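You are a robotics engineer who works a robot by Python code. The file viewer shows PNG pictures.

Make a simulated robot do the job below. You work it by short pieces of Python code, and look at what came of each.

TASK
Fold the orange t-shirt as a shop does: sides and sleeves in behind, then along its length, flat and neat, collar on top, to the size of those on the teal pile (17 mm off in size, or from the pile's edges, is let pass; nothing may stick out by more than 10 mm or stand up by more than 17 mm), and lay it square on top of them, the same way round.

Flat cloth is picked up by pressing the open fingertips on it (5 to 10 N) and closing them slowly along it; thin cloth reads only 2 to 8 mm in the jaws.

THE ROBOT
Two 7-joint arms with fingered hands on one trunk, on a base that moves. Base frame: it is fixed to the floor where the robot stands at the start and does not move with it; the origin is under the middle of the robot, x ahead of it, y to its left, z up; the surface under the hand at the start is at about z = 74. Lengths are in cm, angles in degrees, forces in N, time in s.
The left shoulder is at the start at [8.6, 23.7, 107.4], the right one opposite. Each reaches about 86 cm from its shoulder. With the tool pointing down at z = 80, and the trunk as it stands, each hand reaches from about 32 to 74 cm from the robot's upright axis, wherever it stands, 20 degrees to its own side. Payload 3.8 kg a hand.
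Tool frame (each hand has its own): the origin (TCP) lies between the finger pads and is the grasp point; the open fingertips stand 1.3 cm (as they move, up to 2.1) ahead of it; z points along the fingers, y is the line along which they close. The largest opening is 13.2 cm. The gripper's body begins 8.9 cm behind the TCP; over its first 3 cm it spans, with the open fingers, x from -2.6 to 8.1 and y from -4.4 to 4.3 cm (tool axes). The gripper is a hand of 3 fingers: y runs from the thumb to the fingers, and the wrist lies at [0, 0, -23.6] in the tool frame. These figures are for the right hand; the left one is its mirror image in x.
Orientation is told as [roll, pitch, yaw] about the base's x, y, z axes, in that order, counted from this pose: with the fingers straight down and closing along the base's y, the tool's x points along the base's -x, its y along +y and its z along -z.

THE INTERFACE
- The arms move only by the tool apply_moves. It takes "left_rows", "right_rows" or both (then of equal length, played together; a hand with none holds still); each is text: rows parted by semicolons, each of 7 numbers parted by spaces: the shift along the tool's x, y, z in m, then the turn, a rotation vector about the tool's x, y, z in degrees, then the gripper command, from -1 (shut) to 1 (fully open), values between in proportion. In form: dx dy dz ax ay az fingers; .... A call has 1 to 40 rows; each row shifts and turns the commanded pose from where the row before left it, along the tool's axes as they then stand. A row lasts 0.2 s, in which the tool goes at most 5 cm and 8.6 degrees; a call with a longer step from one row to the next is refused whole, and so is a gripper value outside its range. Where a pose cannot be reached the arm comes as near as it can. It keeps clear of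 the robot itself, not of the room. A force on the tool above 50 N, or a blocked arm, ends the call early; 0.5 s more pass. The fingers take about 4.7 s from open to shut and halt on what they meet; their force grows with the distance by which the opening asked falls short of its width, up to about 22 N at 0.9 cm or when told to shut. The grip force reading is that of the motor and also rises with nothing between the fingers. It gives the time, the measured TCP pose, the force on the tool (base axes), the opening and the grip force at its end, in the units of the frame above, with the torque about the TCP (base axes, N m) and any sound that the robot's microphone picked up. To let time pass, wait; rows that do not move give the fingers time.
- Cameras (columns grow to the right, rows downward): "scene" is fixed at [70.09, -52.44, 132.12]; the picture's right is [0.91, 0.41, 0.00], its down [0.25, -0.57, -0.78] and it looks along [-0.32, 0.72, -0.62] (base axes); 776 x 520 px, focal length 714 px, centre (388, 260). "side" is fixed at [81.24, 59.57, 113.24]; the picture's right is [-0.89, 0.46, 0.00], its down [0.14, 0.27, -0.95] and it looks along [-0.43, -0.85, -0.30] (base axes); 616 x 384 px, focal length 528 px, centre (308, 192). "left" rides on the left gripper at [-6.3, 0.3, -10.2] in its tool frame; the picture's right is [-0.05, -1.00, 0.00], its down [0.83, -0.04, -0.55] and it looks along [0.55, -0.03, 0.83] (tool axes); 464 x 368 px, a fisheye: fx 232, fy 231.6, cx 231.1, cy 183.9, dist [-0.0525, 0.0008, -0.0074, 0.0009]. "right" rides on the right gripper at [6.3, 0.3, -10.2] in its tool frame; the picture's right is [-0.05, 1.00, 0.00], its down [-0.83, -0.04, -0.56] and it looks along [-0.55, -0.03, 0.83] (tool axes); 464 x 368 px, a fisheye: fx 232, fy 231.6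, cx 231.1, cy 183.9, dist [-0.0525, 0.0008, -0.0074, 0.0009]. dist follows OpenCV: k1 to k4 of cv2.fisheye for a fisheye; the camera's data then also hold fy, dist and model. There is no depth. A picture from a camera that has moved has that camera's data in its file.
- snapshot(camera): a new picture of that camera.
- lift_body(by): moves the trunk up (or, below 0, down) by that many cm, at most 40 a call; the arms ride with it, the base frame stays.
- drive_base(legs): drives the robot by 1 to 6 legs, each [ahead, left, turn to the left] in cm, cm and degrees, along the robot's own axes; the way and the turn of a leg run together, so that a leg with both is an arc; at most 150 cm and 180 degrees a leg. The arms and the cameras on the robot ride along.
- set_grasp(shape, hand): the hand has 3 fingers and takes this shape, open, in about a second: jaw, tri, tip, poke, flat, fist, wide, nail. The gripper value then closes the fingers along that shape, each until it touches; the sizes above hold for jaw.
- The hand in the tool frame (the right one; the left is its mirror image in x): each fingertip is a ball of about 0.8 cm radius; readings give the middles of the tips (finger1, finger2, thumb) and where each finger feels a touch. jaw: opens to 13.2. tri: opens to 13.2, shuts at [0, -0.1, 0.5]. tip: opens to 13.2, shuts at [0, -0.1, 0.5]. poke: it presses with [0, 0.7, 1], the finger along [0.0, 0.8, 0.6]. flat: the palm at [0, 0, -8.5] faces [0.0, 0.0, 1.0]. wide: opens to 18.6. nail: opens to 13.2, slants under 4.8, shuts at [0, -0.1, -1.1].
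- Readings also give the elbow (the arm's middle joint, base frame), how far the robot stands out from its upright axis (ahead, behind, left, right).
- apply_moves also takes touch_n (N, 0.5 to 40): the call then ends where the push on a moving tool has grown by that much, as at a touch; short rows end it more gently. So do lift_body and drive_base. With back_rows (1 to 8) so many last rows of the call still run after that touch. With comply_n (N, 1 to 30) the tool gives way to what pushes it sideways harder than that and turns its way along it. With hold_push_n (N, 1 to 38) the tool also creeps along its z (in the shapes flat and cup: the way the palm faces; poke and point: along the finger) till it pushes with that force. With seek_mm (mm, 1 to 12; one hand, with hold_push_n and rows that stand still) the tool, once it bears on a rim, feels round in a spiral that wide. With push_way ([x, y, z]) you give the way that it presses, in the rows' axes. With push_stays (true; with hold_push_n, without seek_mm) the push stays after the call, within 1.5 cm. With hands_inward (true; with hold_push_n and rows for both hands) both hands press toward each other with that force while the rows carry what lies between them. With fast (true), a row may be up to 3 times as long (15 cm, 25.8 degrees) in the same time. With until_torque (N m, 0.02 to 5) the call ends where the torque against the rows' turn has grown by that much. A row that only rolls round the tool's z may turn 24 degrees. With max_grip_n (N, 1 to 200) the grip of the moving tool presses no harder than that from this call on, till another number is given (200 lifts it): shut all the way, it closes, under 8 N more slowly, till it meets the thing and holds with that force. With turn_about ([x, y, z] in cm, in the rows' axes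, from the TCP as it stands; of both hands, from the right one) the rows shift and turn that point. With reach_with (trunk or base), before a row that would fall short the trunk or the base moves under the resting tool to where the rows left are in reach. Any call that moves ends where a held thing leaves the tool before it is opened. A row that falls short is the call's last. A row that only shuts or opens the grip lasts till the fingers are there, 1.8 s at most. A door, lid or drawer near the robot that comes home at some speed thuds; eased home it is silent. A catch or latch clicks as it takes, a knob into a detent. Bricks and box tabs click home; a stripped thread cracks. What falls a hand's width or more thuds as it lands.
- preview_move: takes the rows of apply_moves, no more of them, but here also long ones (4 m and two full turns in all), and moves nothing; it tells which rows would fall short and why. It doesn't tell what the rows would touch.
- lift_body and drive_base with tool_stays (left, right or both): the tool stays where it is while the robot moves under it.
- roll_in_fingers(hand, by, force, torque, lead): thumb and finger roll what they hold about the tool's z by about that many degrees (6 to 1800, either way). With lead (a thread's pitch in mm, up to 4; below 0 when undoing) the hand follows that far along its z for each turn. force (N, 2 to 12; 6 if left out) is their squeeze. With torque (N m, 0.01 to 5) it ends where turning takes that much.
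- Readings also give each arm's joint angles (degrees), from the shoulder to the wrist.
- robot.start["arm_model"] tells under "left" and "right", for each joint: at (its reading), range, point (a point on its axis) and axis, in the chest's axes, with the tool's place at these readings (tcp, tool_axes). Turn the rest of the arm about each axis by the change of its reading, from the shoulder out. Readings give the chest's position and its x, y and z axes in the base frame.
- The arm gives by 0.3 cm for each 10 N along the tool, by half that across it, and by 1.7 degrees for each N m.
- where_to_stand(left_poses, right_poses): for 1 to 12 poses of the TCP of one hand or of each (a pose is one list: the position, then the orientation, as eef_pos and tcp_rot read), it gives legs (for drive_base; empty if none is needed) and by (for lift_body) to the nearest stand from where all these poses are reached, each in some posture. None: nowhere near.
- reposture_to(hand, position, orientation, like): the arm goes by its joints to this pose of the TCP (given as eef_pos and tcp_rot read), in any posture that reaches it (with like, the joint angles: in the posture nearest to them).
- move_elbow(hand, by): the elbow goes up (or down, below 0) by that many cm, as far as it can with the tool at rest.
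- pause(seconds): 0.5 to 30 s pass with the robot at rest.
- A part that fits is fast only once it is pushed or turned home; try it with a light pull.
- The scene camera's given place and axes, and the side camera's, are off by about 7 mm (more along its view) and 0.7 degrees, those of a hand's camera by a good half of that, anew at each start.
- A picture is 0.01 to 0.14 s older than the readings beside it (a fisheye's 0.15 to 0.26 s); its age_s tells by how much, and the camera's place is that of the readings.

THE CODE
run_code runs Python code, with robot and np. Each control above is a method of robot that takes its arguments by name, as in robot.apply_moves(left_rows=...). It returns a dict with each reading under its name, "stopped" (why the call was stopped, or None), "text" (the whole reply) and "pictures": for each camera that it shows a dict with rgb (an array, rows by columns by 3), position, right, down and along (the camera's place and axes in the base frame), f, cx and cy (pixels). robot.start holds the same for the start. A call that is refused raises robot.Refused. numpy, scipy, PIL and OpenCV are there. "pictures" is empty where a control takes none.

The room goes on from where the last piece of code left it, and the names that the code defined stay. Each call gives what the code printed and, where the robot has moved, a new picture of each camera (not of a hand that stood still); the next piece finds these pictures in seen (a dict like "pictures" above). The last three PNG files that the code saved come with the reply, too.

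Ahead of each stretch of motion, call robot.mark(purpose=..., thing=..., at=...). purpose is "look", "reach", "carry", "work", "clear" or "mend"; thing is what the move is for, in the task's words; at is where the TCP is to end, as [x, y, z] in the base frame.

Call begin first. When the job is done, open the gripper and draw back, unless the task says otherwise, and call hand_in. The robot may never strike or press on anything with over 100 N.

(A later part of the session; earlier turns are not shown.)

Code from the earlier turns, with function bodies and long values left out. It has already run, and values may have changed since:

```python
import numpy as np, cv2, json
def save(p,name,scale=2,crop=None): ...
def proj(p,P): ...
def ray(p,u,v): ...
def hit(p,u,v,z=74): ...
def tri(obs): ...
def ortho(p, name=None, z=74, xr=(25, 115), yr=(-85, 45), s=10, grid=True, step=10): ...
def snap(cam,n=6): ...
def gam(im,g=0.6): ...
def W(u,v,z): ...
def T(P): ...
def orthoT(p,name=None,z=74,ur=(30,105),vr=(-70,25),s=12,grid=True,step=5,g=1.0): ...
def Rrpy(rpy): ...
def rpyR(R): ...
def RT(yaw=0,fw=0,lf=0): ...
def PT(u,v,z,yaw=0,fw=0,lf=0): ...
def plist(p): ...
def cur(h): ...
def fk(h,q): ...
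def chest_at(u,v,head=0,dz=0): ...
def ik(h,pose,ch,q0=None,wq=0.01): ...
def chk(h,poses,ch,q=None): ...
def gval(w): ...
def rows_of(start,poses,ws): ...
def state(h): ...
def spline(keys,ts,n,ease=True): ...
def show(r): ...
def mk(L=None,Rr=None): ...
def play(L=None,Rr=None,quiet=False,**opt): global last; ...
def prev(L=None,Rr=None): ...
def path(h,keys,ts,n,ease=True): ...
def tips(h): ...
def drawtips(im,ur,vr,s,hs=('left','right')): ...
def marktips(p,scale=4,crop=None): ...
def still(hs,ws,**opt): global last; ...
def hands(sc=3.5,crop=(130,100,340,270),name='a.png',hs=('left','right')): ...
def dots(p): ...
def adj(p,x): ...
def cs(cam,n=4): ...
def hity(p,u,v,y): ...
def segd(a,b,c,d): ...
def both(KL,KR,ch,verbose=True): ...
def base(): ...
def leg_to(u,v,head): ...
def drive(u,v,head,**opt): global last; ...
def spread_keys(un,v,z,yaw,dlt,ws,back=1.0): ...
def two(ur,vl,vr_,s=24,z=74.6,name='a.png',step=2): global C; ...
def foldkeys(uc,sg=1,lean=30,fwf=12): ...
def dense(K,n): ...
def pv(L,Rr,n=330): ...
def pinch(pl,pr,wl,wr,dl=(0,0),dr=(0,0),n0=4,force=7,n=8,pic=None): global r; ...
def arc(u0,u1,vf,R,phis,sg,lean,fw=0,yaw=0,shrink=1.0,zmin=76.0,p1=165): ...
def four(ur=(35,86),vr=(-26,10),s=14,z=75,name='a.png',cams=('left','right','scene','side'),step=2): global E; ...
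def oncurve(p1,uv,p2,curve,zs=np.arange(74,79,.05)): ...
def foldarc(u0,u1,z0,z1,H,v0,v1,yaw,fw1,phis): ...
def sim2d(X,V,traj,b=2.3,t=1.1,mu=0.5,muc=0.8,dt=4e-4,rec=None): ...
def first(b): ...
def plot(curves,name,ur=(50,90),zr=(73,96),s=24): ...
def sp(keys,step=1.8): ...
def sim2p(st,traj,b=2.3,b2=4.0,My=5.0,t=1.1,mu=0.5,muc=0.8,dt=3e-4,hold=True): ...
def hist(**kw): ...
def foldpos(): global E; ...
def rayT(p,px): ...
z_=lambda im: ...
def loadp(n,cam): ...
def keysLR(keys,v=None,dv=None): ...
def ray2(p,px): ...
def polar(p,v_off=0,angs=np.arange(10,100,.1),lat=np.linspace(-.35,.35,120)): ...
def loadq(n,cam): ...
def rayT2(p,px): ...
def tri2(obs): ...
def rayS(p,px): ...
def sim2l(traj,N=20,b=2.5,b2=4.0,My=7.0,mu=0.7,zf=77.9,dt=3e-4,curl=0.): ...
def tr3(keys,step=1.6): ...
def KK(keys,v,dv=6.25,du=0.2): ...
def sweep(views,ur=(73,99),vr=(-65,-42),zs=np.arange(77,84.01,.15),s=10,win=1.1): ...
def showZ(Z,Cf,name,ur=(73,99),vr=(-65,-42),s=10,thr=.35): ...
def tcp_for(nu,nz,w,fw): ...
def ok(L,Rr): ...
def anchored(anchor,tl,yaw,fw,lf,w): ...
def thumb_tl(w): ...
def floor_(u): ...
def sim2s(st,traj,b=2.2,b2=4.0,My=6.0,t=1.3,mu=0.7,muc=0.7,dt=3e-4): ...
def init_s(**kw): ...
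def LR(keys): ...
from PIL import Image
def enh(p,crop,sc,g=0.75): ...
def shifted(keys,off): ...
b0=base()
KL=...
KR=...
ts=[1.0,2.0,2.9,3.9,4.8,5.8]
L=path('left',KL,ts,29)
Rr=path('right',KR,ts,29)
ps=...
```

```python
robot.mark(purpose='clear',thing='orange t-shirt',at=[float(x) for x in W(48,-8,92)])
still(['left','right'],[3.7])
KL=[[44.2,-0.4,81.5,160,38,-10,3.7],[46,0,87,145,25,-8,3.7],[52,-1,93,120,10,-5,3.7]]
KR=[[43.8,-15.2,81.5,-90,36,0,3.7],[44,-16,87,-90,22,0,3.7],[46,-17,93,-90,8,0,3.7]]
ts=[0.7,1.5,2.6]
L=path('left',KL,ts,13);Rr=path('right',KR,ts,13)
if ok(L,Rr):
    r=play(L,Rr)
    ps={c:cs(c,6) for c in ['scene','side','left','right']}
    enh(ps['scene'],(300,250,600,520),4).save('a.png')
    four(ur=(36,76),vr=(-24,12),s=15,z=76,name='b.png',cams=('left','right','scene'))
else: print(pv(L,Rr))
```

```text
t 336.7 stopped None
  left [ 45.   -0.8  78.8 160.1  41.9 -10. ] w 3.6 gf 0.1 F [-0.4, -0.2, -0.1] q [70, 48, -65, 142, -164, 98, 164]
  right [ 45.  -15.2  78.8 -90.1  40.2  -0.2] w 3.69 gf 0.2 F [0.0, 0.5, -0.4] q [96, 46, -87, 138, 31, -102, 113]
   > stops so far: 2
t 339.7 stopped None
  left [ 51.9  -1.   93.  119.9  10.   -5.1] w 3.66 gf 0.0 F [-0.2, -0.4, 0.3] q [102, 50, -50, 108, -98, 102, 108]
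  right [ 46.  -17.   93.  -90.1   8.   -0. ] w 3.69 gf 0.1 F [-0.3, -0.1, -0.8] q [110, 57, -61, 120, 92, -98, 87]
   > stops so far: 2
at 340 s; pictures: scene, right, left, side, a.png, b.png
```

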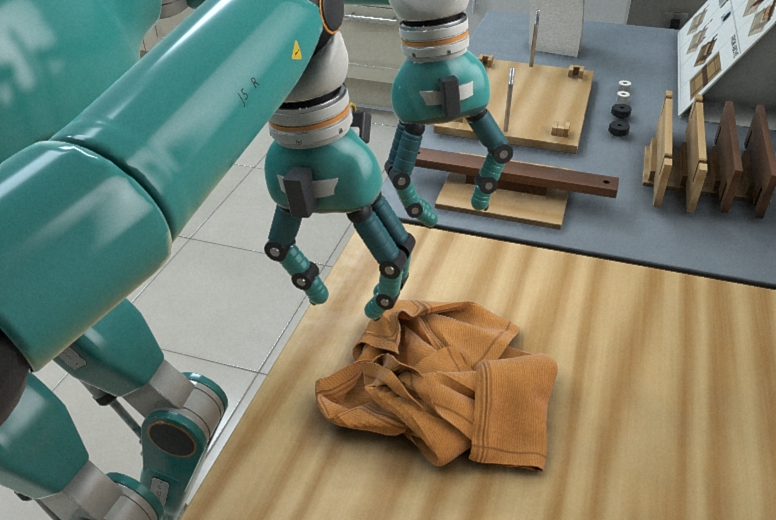

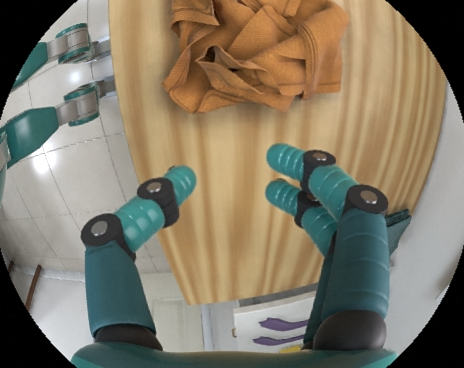

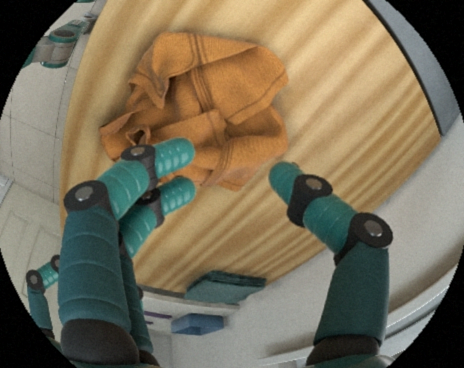

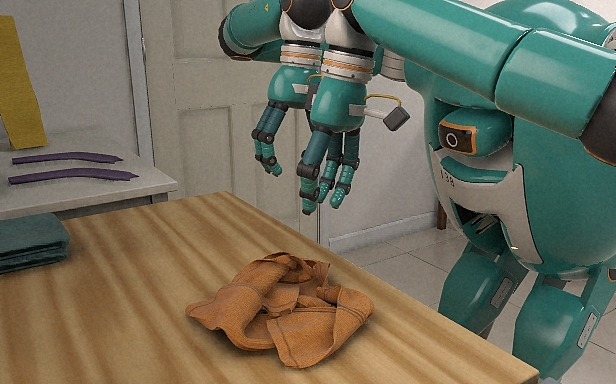

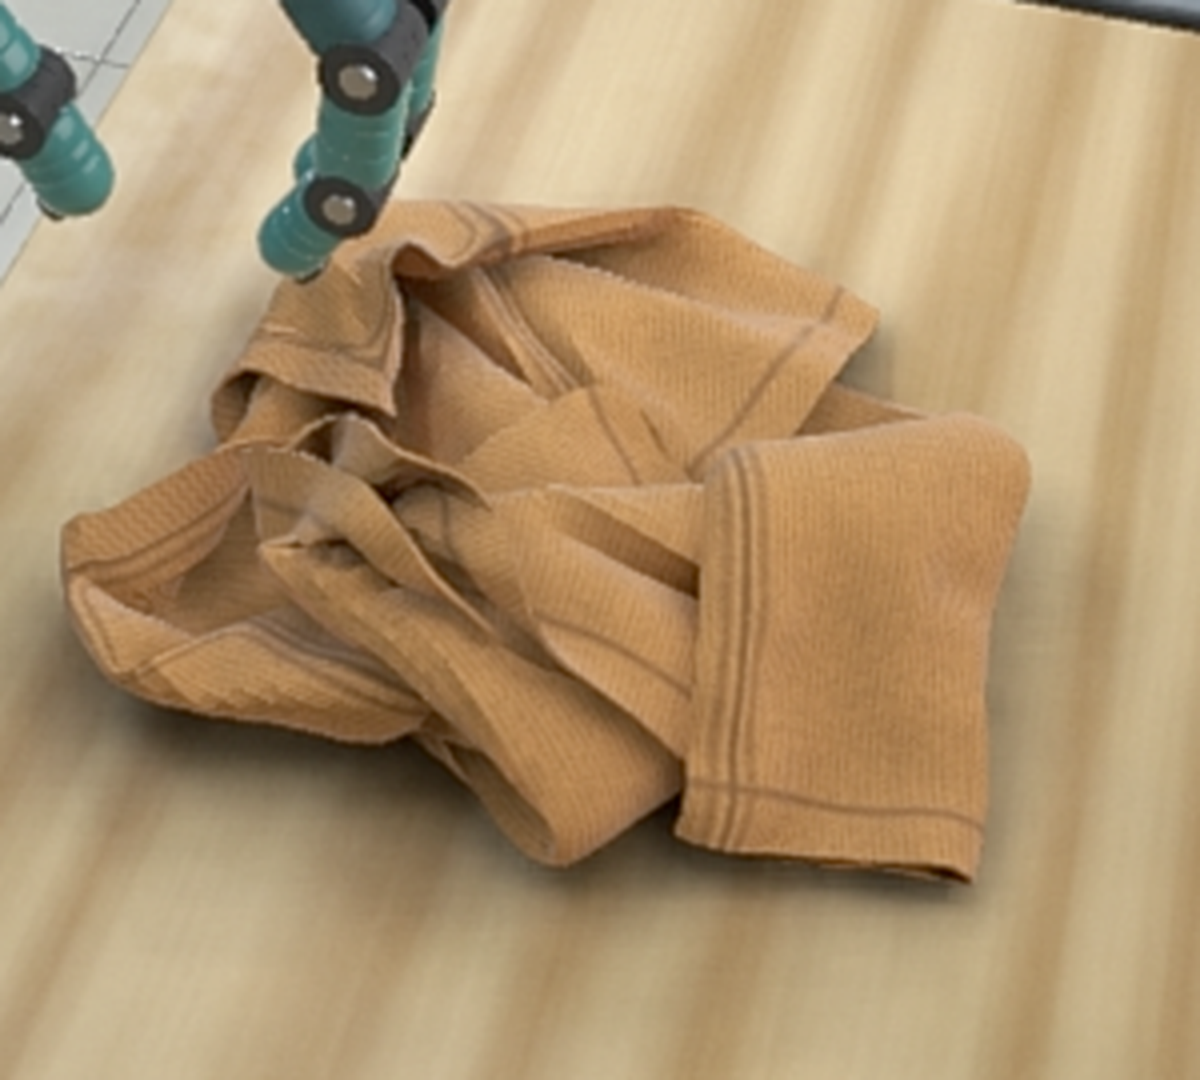

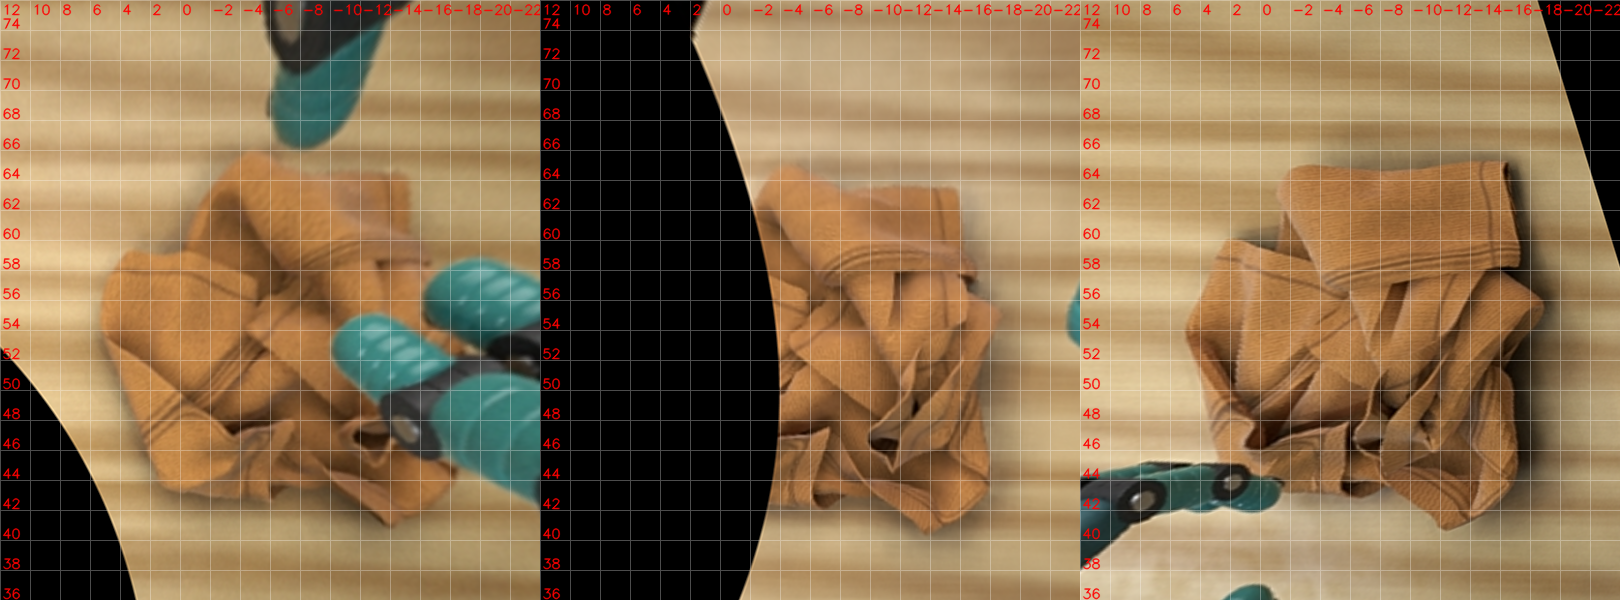

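```python
robot.mark(purpose='mend',thing='orange t-shirt hem',at=[float(x) for x in W(62.7,-12.3,75.6)])
r=drive(10,-8,0)
KL=[[62,-7,88,102,3,-2,3.7],[62.7,-12.3,80.5,90,-4,0,3.7]]
KR=[[52,-25,92,-90,6,0,3.7],[50,-31,90,-90,5,0,3.7]]
ts=[1.1,2.2]
L=path('left',KL,ts,11);Rr=path('right',KR,ts,11)
if ok(L,Rr):
    r=play(L,Rr)
    four(ur=(50,72),vr=(-24,0),s=24,z=75.5,name='b.png',cams=('left','scene'))
else: print(pv(L,Rr))
```

```text
leg [ 8.4 -0.   0. ]
t 341.1 stopped None
  left [ 60.3  -1.   93.  120.   10.1  -5.2] w 3.66 gf 0.0 F [-0.2, -0.3, 0.0] q [102, 50, -50, 108, -98, 102, 108]
  right [ 54.4 -17.   92.9 -90.1   8.   -0. ] w 3.69 gf 0.0 F [-0.3, 0.0, -0.8] q [110, 57, -61, 120, 92, -98, 87]
   > stops so far: 2
  base [10.08 -7.46  0.2 ] chest [ 14.01  -7.83 107.8 ]
t 343.7 stopped None
  left [ 62.7 -12.3  80.6  90.2  -4.   -0.1] w 3.66 gf 0.1 F [-0.3, -0.2, 0.0] q [105, 24, -66, 72, -98, 95, 68]
  right [ 49.9 -31.   90.  -89.9   5.1   0.1] w 3.69 gf 0.1 F [-0.4, 0.0, -0.9] q [95, 86, -54, 134, 96, -90, 72]
   > stops so far: 2
at 344 s; pictures: scene, right, left, side, b.png
```

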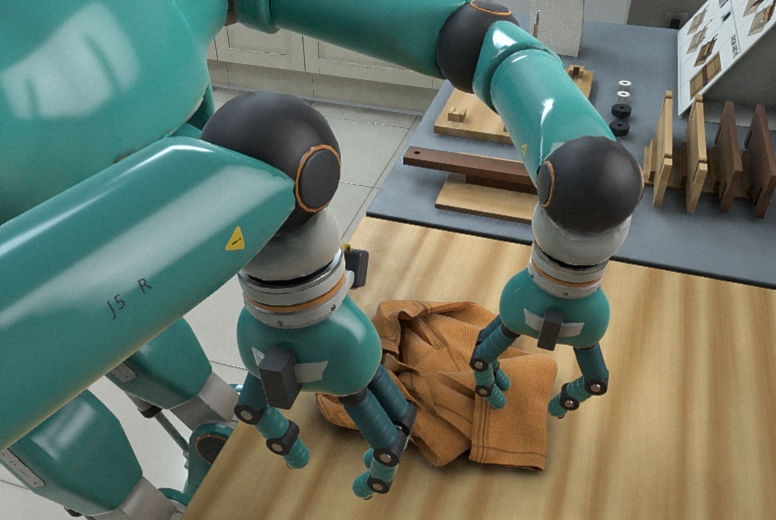

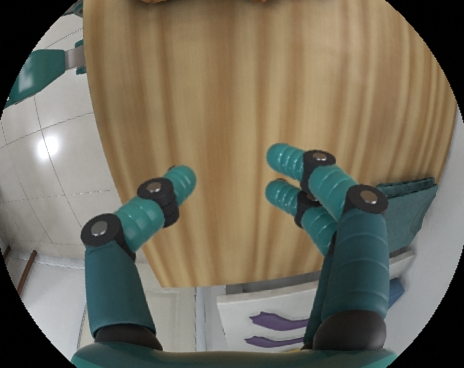

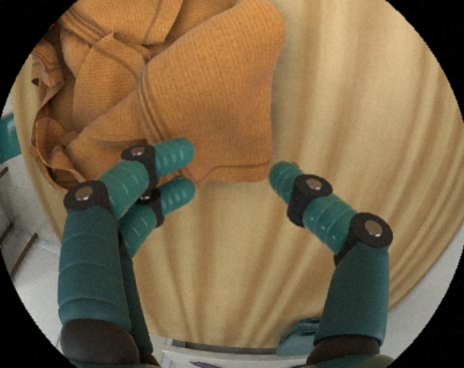

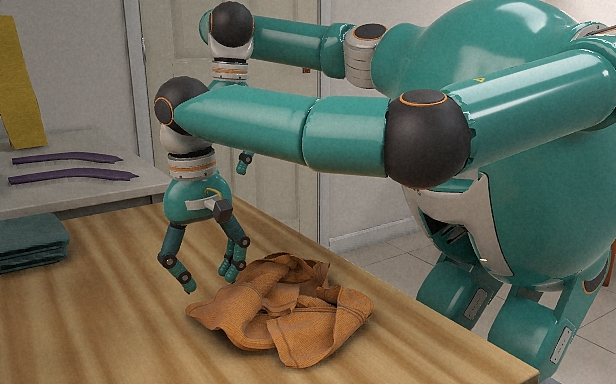

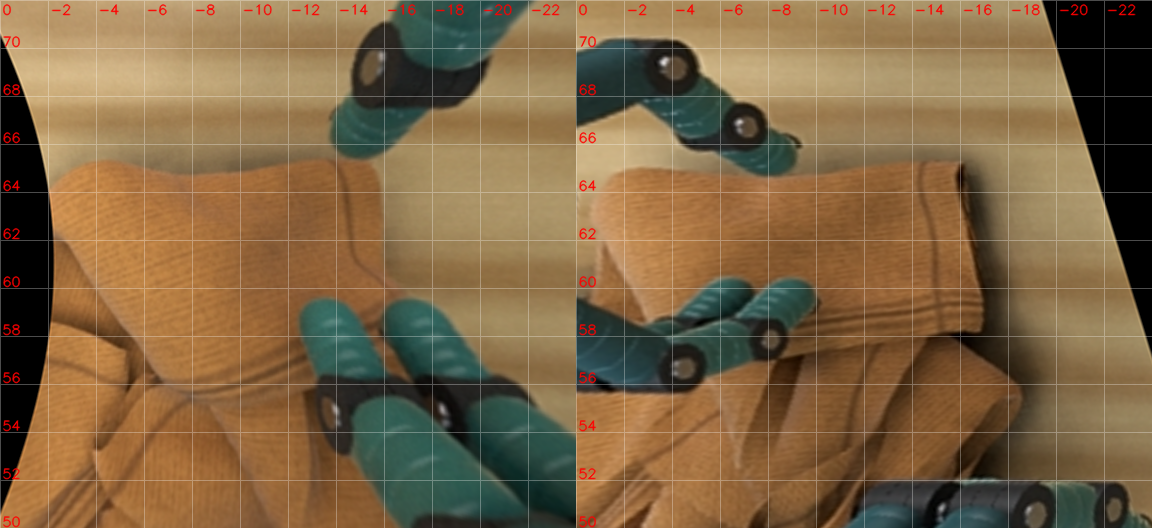

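```python
pinch([63.3,-12.8,76.6,90,-4,0],None,3.7,None,dl=(-1.2,0),n0=5)
print(tips('left'))
```

```text
t 346.5 stopped None
  left [ 63.2 -12.8  75.6  89.7  -4.   -0.1] w 3.66 gf 0.1 F [-0.3, 0.9, 6.7] q [102, 21, -69, 66, -101, 90, 65]
  right [ 49.9 -31.   90.  -90.    5.1   0. ] w 3.69 gf 0.1 F [-0.3, -0.1, -0.9] q [95, 86, -54, 134, 96, -90, 72]
   > left_touch: [-, -, [-0.11, -3.08, 1.42]]
   > stops so far: 2
t 348.8 stopped None
  left [ 62.1 -12.9  75.4  89.8  -3.8  -0.2] w 1.2 gf 22.0 F [2.1, 0.3, 7.0] q [101, 22, -69, 70, -101, 90, 68]
  right [ 49.9 -31.   90.  -89.9   5.1   0. ] w 3.69 gf 0.0 F [-0.1, -0.3, -1.1] q [95, 86, -54, 134, 96, -90, 72]
   > stops so far: 2
[[ 61.18 -11.65  75.21]
 [ 61.12 -14.07  75.2 ]
 [ 62.97 -12.92  75.24]]
at 349 s; pictures: scene, left, side, a.png
```

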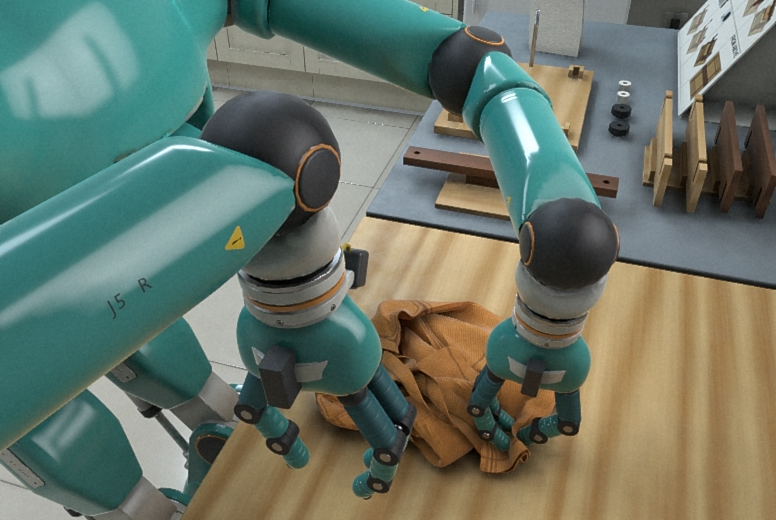

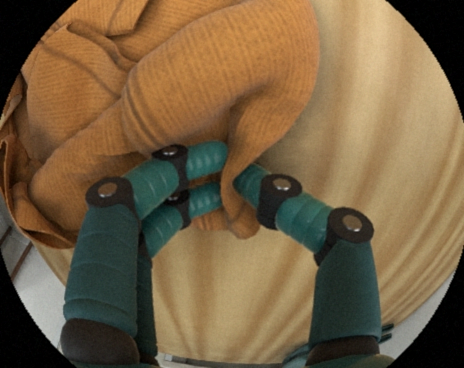

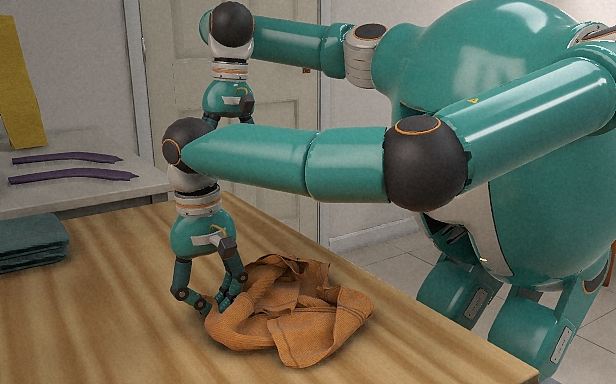

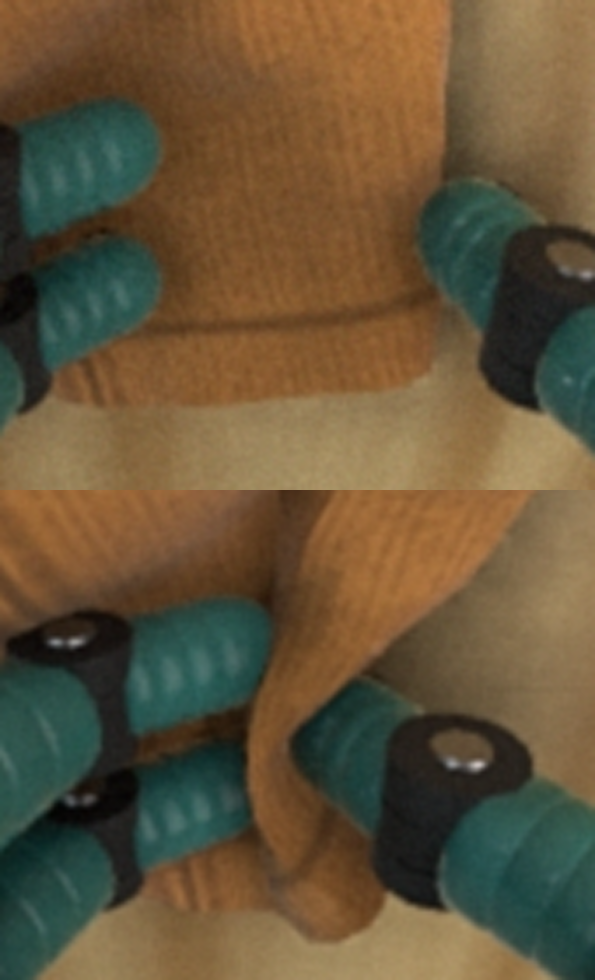

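```python
KL=[[63.5,-12.8,80.5,95,-2,0,0],[69,-10.5,85,120,3,0,0],[76,-5.5,83.5,150,10,0,0],[81,-2,79,170,16,0,0]]
ts=[0.8,1.8,2.9,4.0]
L=path('left',KL,ts,20)
if ok(L,None):
    robot.mark(purpose='mend',thing='orange t-shirt hem',at=[float(x) for x in W(81,-2,79)])
    r=play(L,None)
    ps={c:cs(c,6) for c in ['scene','side']}
    enh(ps['scene'],(300,240,776,520),3).save('a.png')
    enh(ps['side'],(60,200,400,384),4).save('b.png')
else: print(pv(L,None))
```

```text
t 353.2 stopped None
  left [ 80.8  -2.   78.6 169.9  15.8   0.3] w 0.75 gf 21.4 F [-0.4, -0.2, -0.2] q [104, 27, -65, 48, -114, 77, 124]
  right [ 50.  -31.   90.  -89.9   5.1   0. ] w 3.69 gf 0.0 F [-0.2, 0.0, -0.9] q [95, 86, -54, 134, 96, -91, 72]
   > stops so far: 2
at 353 s; pictures: scene, left, side, a.png, b.png
```

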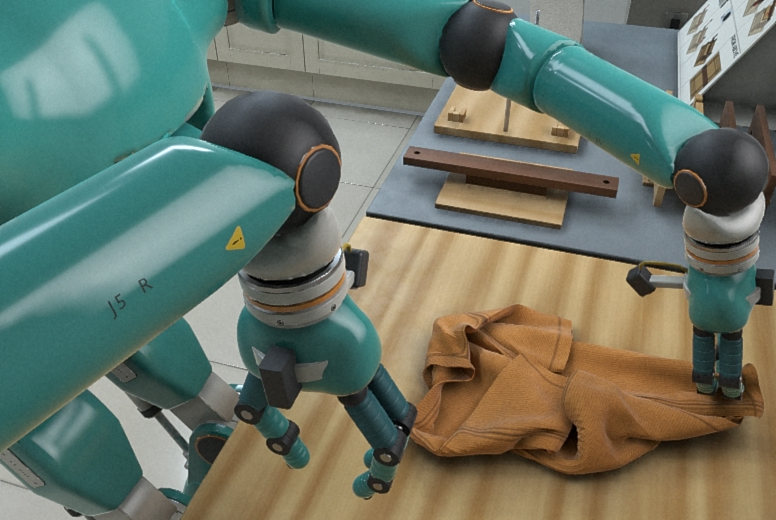

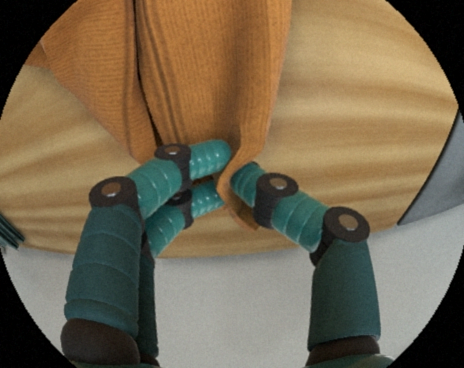

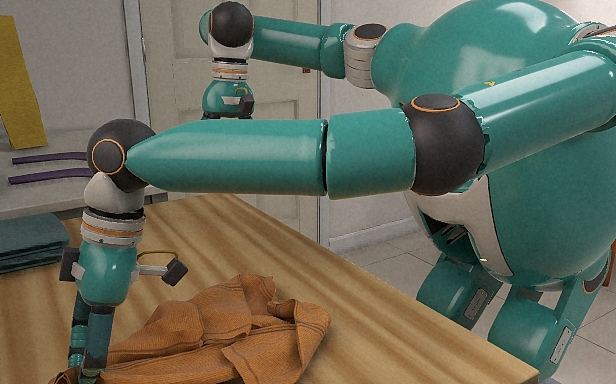

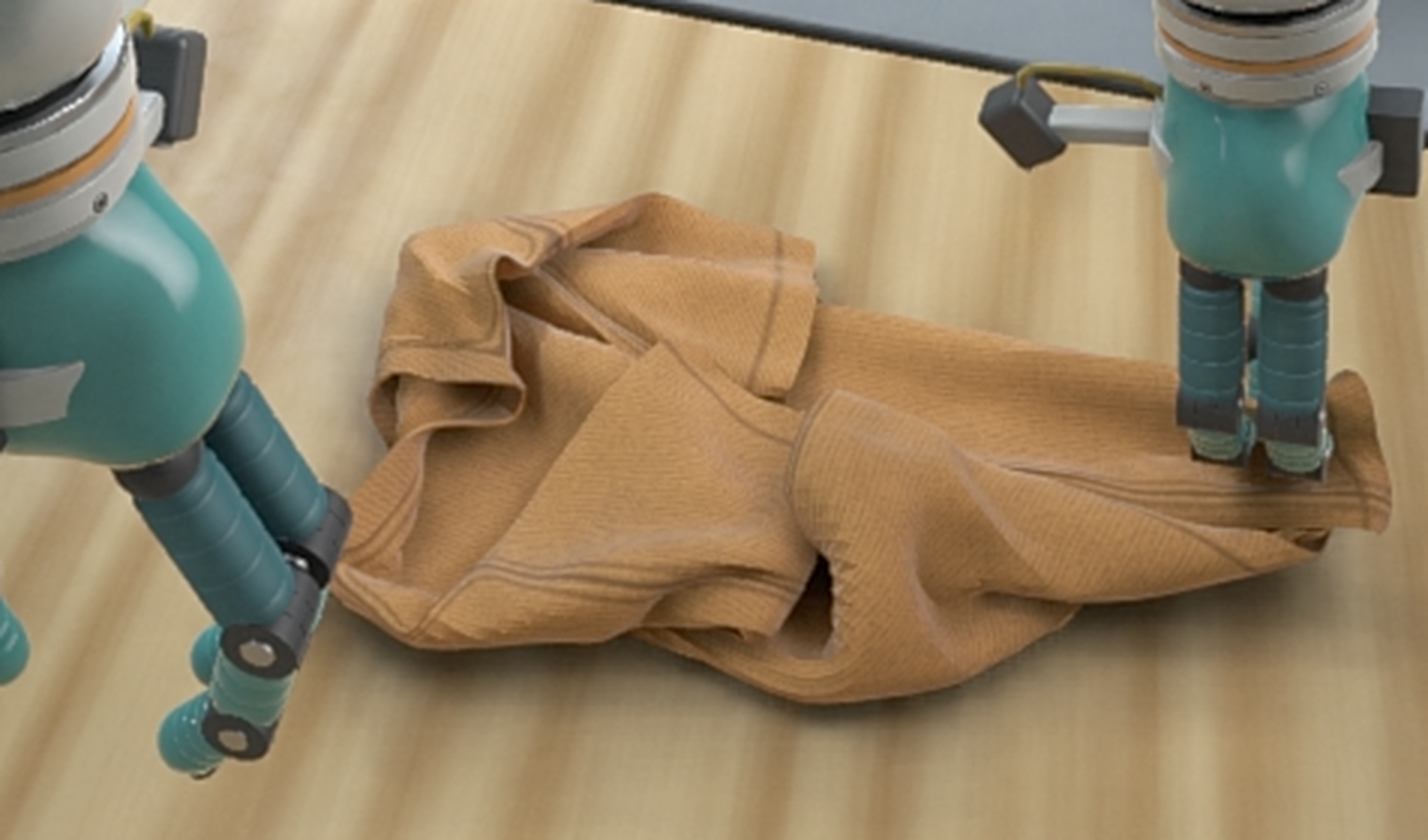

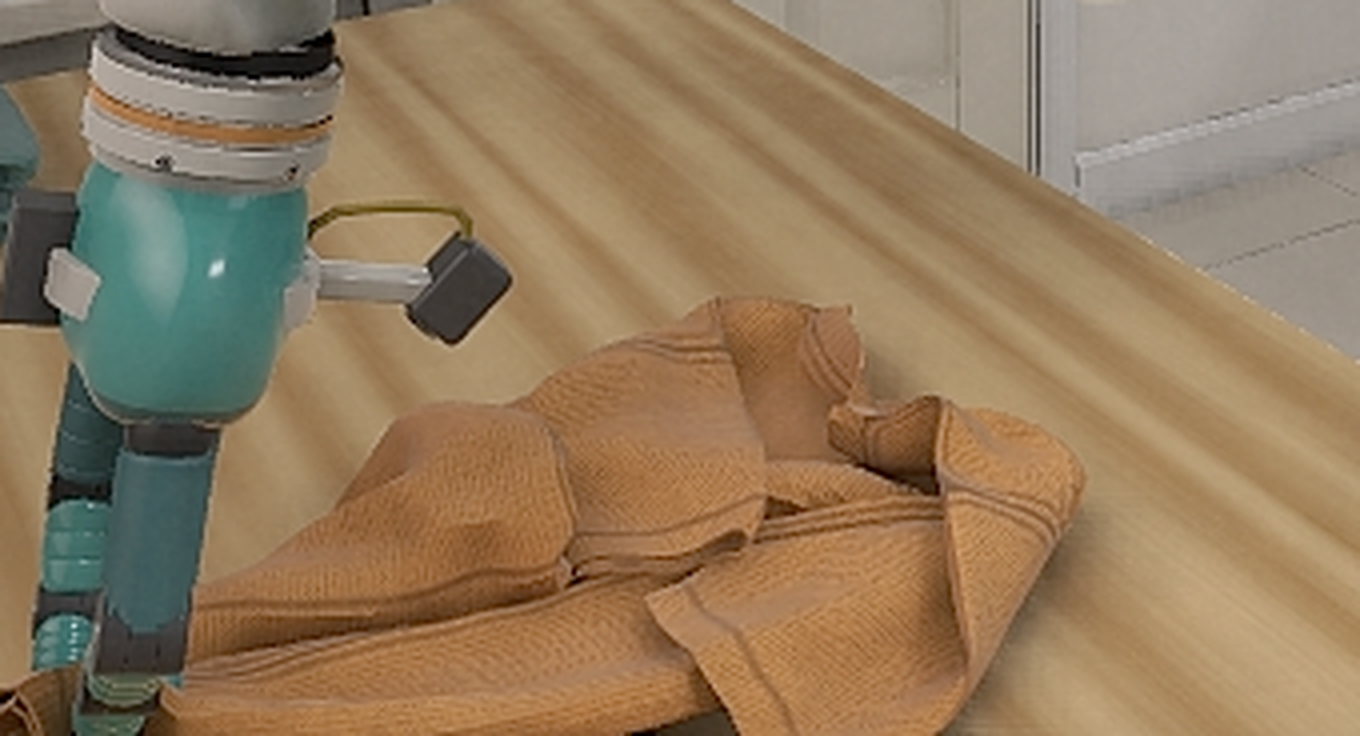

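```python
E={c:cs(c,8) for c in ['scene','side','left']}
print(tri2([(E['scene'],(578.3,370.7)),(E['side'],(202.5,343.8))]))
print(tri2([(E['scene'],(520,354.7)),(E['side'],(248,335))]))
enh(E['scene'],(520,340,740,490),6).save('a.png')
enh(E['side'],(110,270,280,384),8).save('b.png')
ims=[orthoT(E[c],ur=(40,88),vr=(-22,10),s=16,z=76.5,step=2) for c in ['scene','side','left']]
Image.fromarray(np.hstack(ims)).save('c.png')
```

```text
(array([67.3, -3.3, 76.6]), [0.19, 0.19])
(array([61.2, -2.6, 76.2]), [0.46, 0.46])
at 353 s; pictures: a.png, b.png, c.png
```

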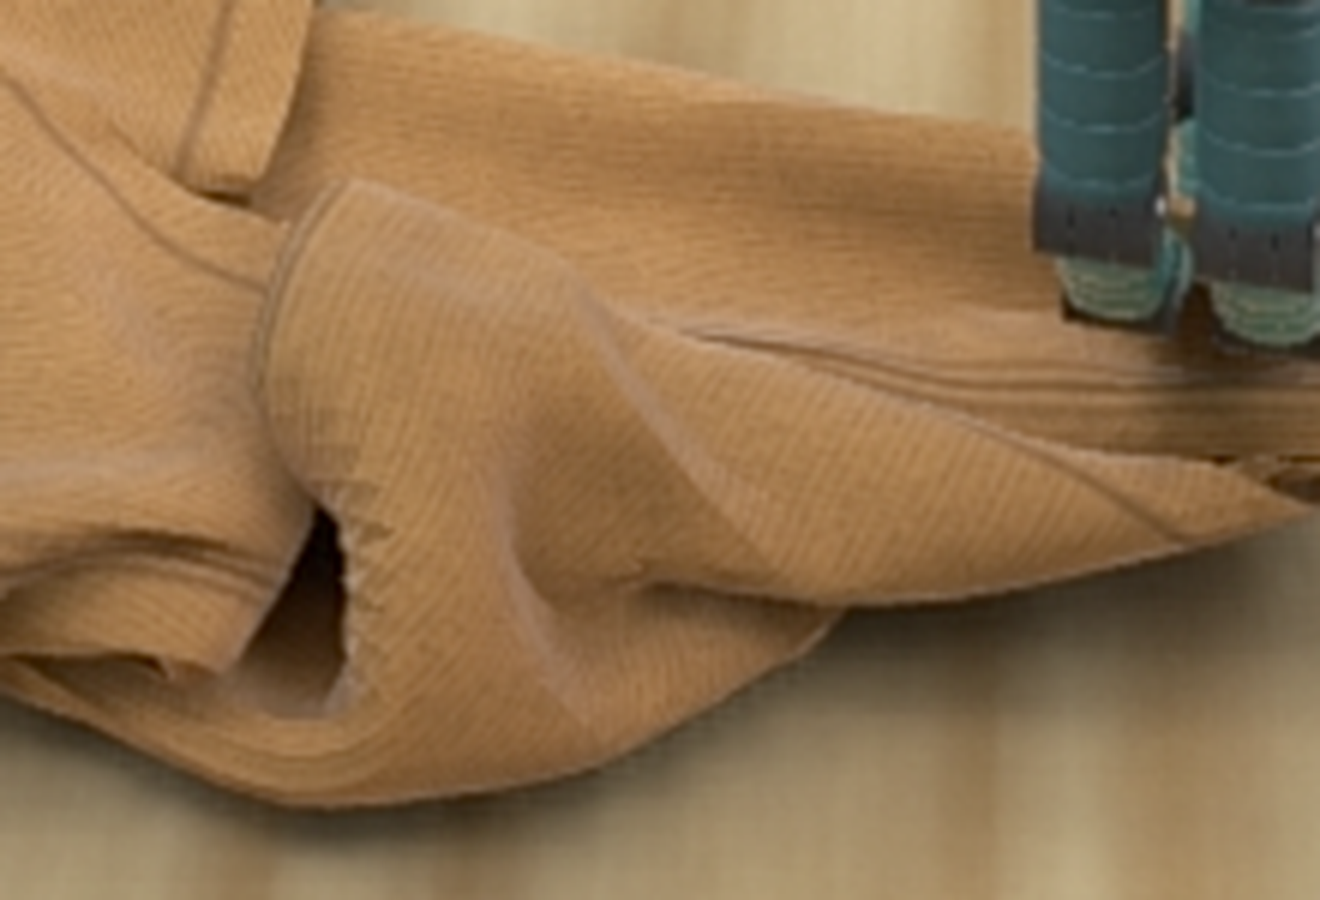

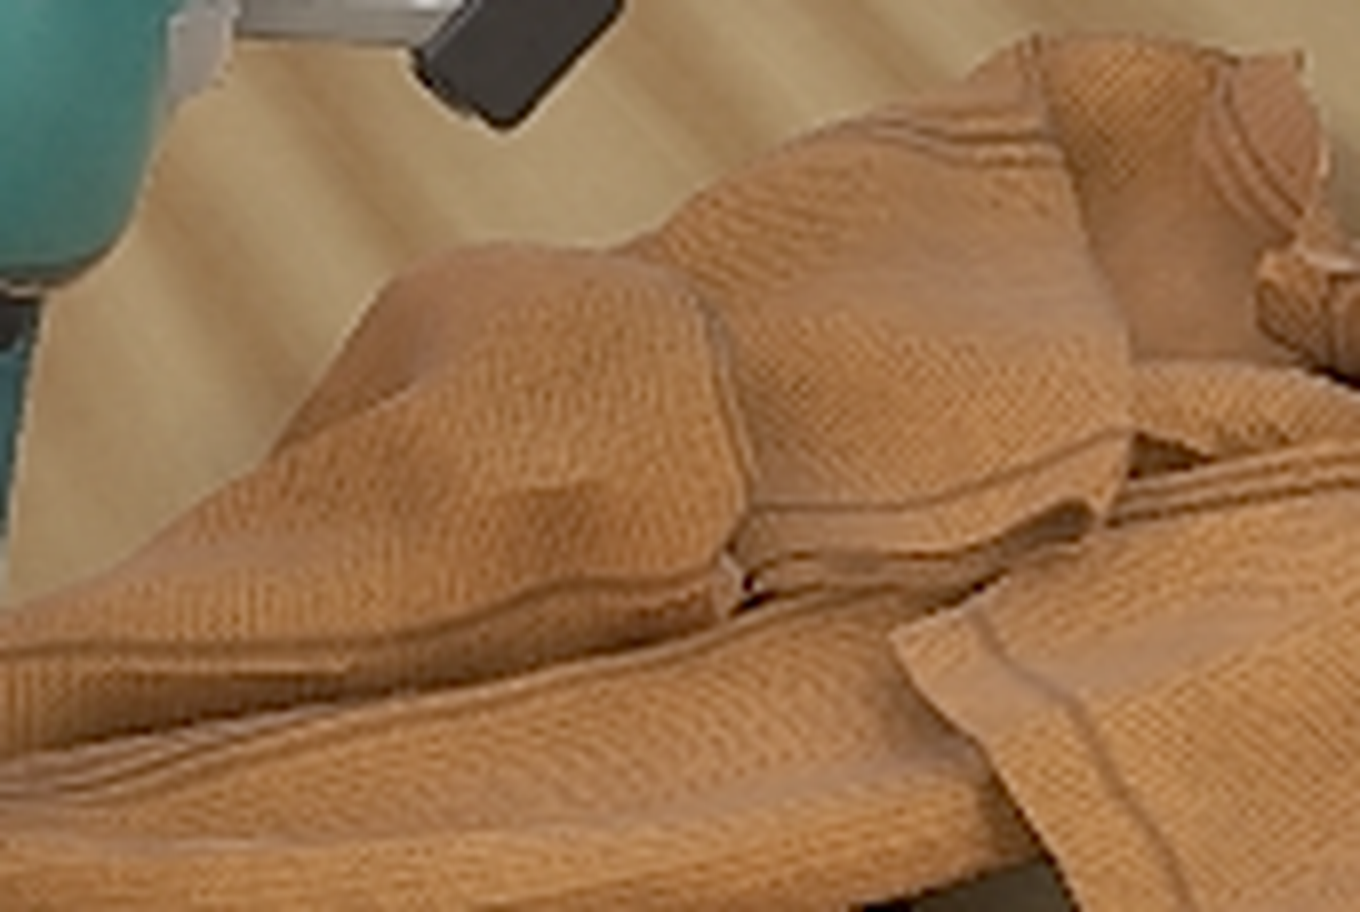

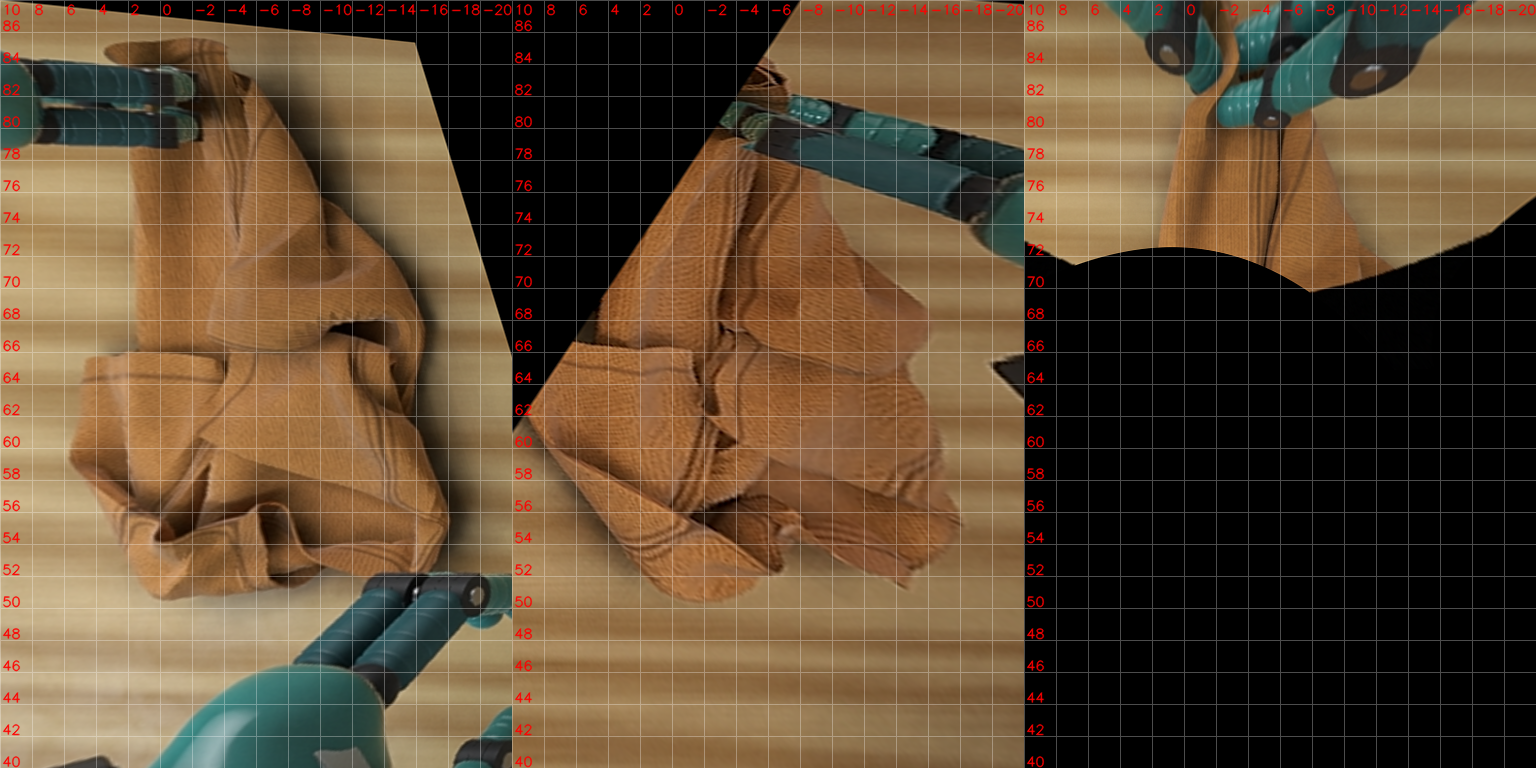

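```python
KR=[[55,-20,89,-90,16,0,4.2],[61.5,-8.5,85,-90,28,0,4.5]]
Rr=path('right',KR,[1.2,2.4],12)
if ok(None,Rr):
    robot.mark(purpose='mend',thing='orange t-shirt hem',at=[float(x) for x in W(67.5,-7,78.5)])
    r=play(None,Rr)
    E2={c:cs(c,8) for c in ['right','side']}
    enh(E2['right'],(130,0,400,260),4.5).save('a.png')
    enh(E2['side'],(110,230,300,384),7).save('b.png')
    print(tips('right'))
else: print(pv(None,Rr))
```

```text
t 356.1 stopped None
  left [ 80.9  -2.   78.6 169.8  15.8   0.3] w 0.66 gf 22.2 F [-0.3, -0.4, 0.2] q [104, 27, -65, 48, -114, 77, 124]
  right [ 61.6  -8.4  85.  -90.3  27.8  -0.2] w 4.38 gf 0.0 F [-0.3, 0.1, -0.6] q [105, 40, -71, 112, 57, -94, 94]
   > stops so far: 2
[[64.51 -7.15 85.9 ]
 [64.49 -9.59 85.85]
 [58.96 -8.37 83.15]]
at 356 s; pictures: scene, right, side, a.png, b.png
```

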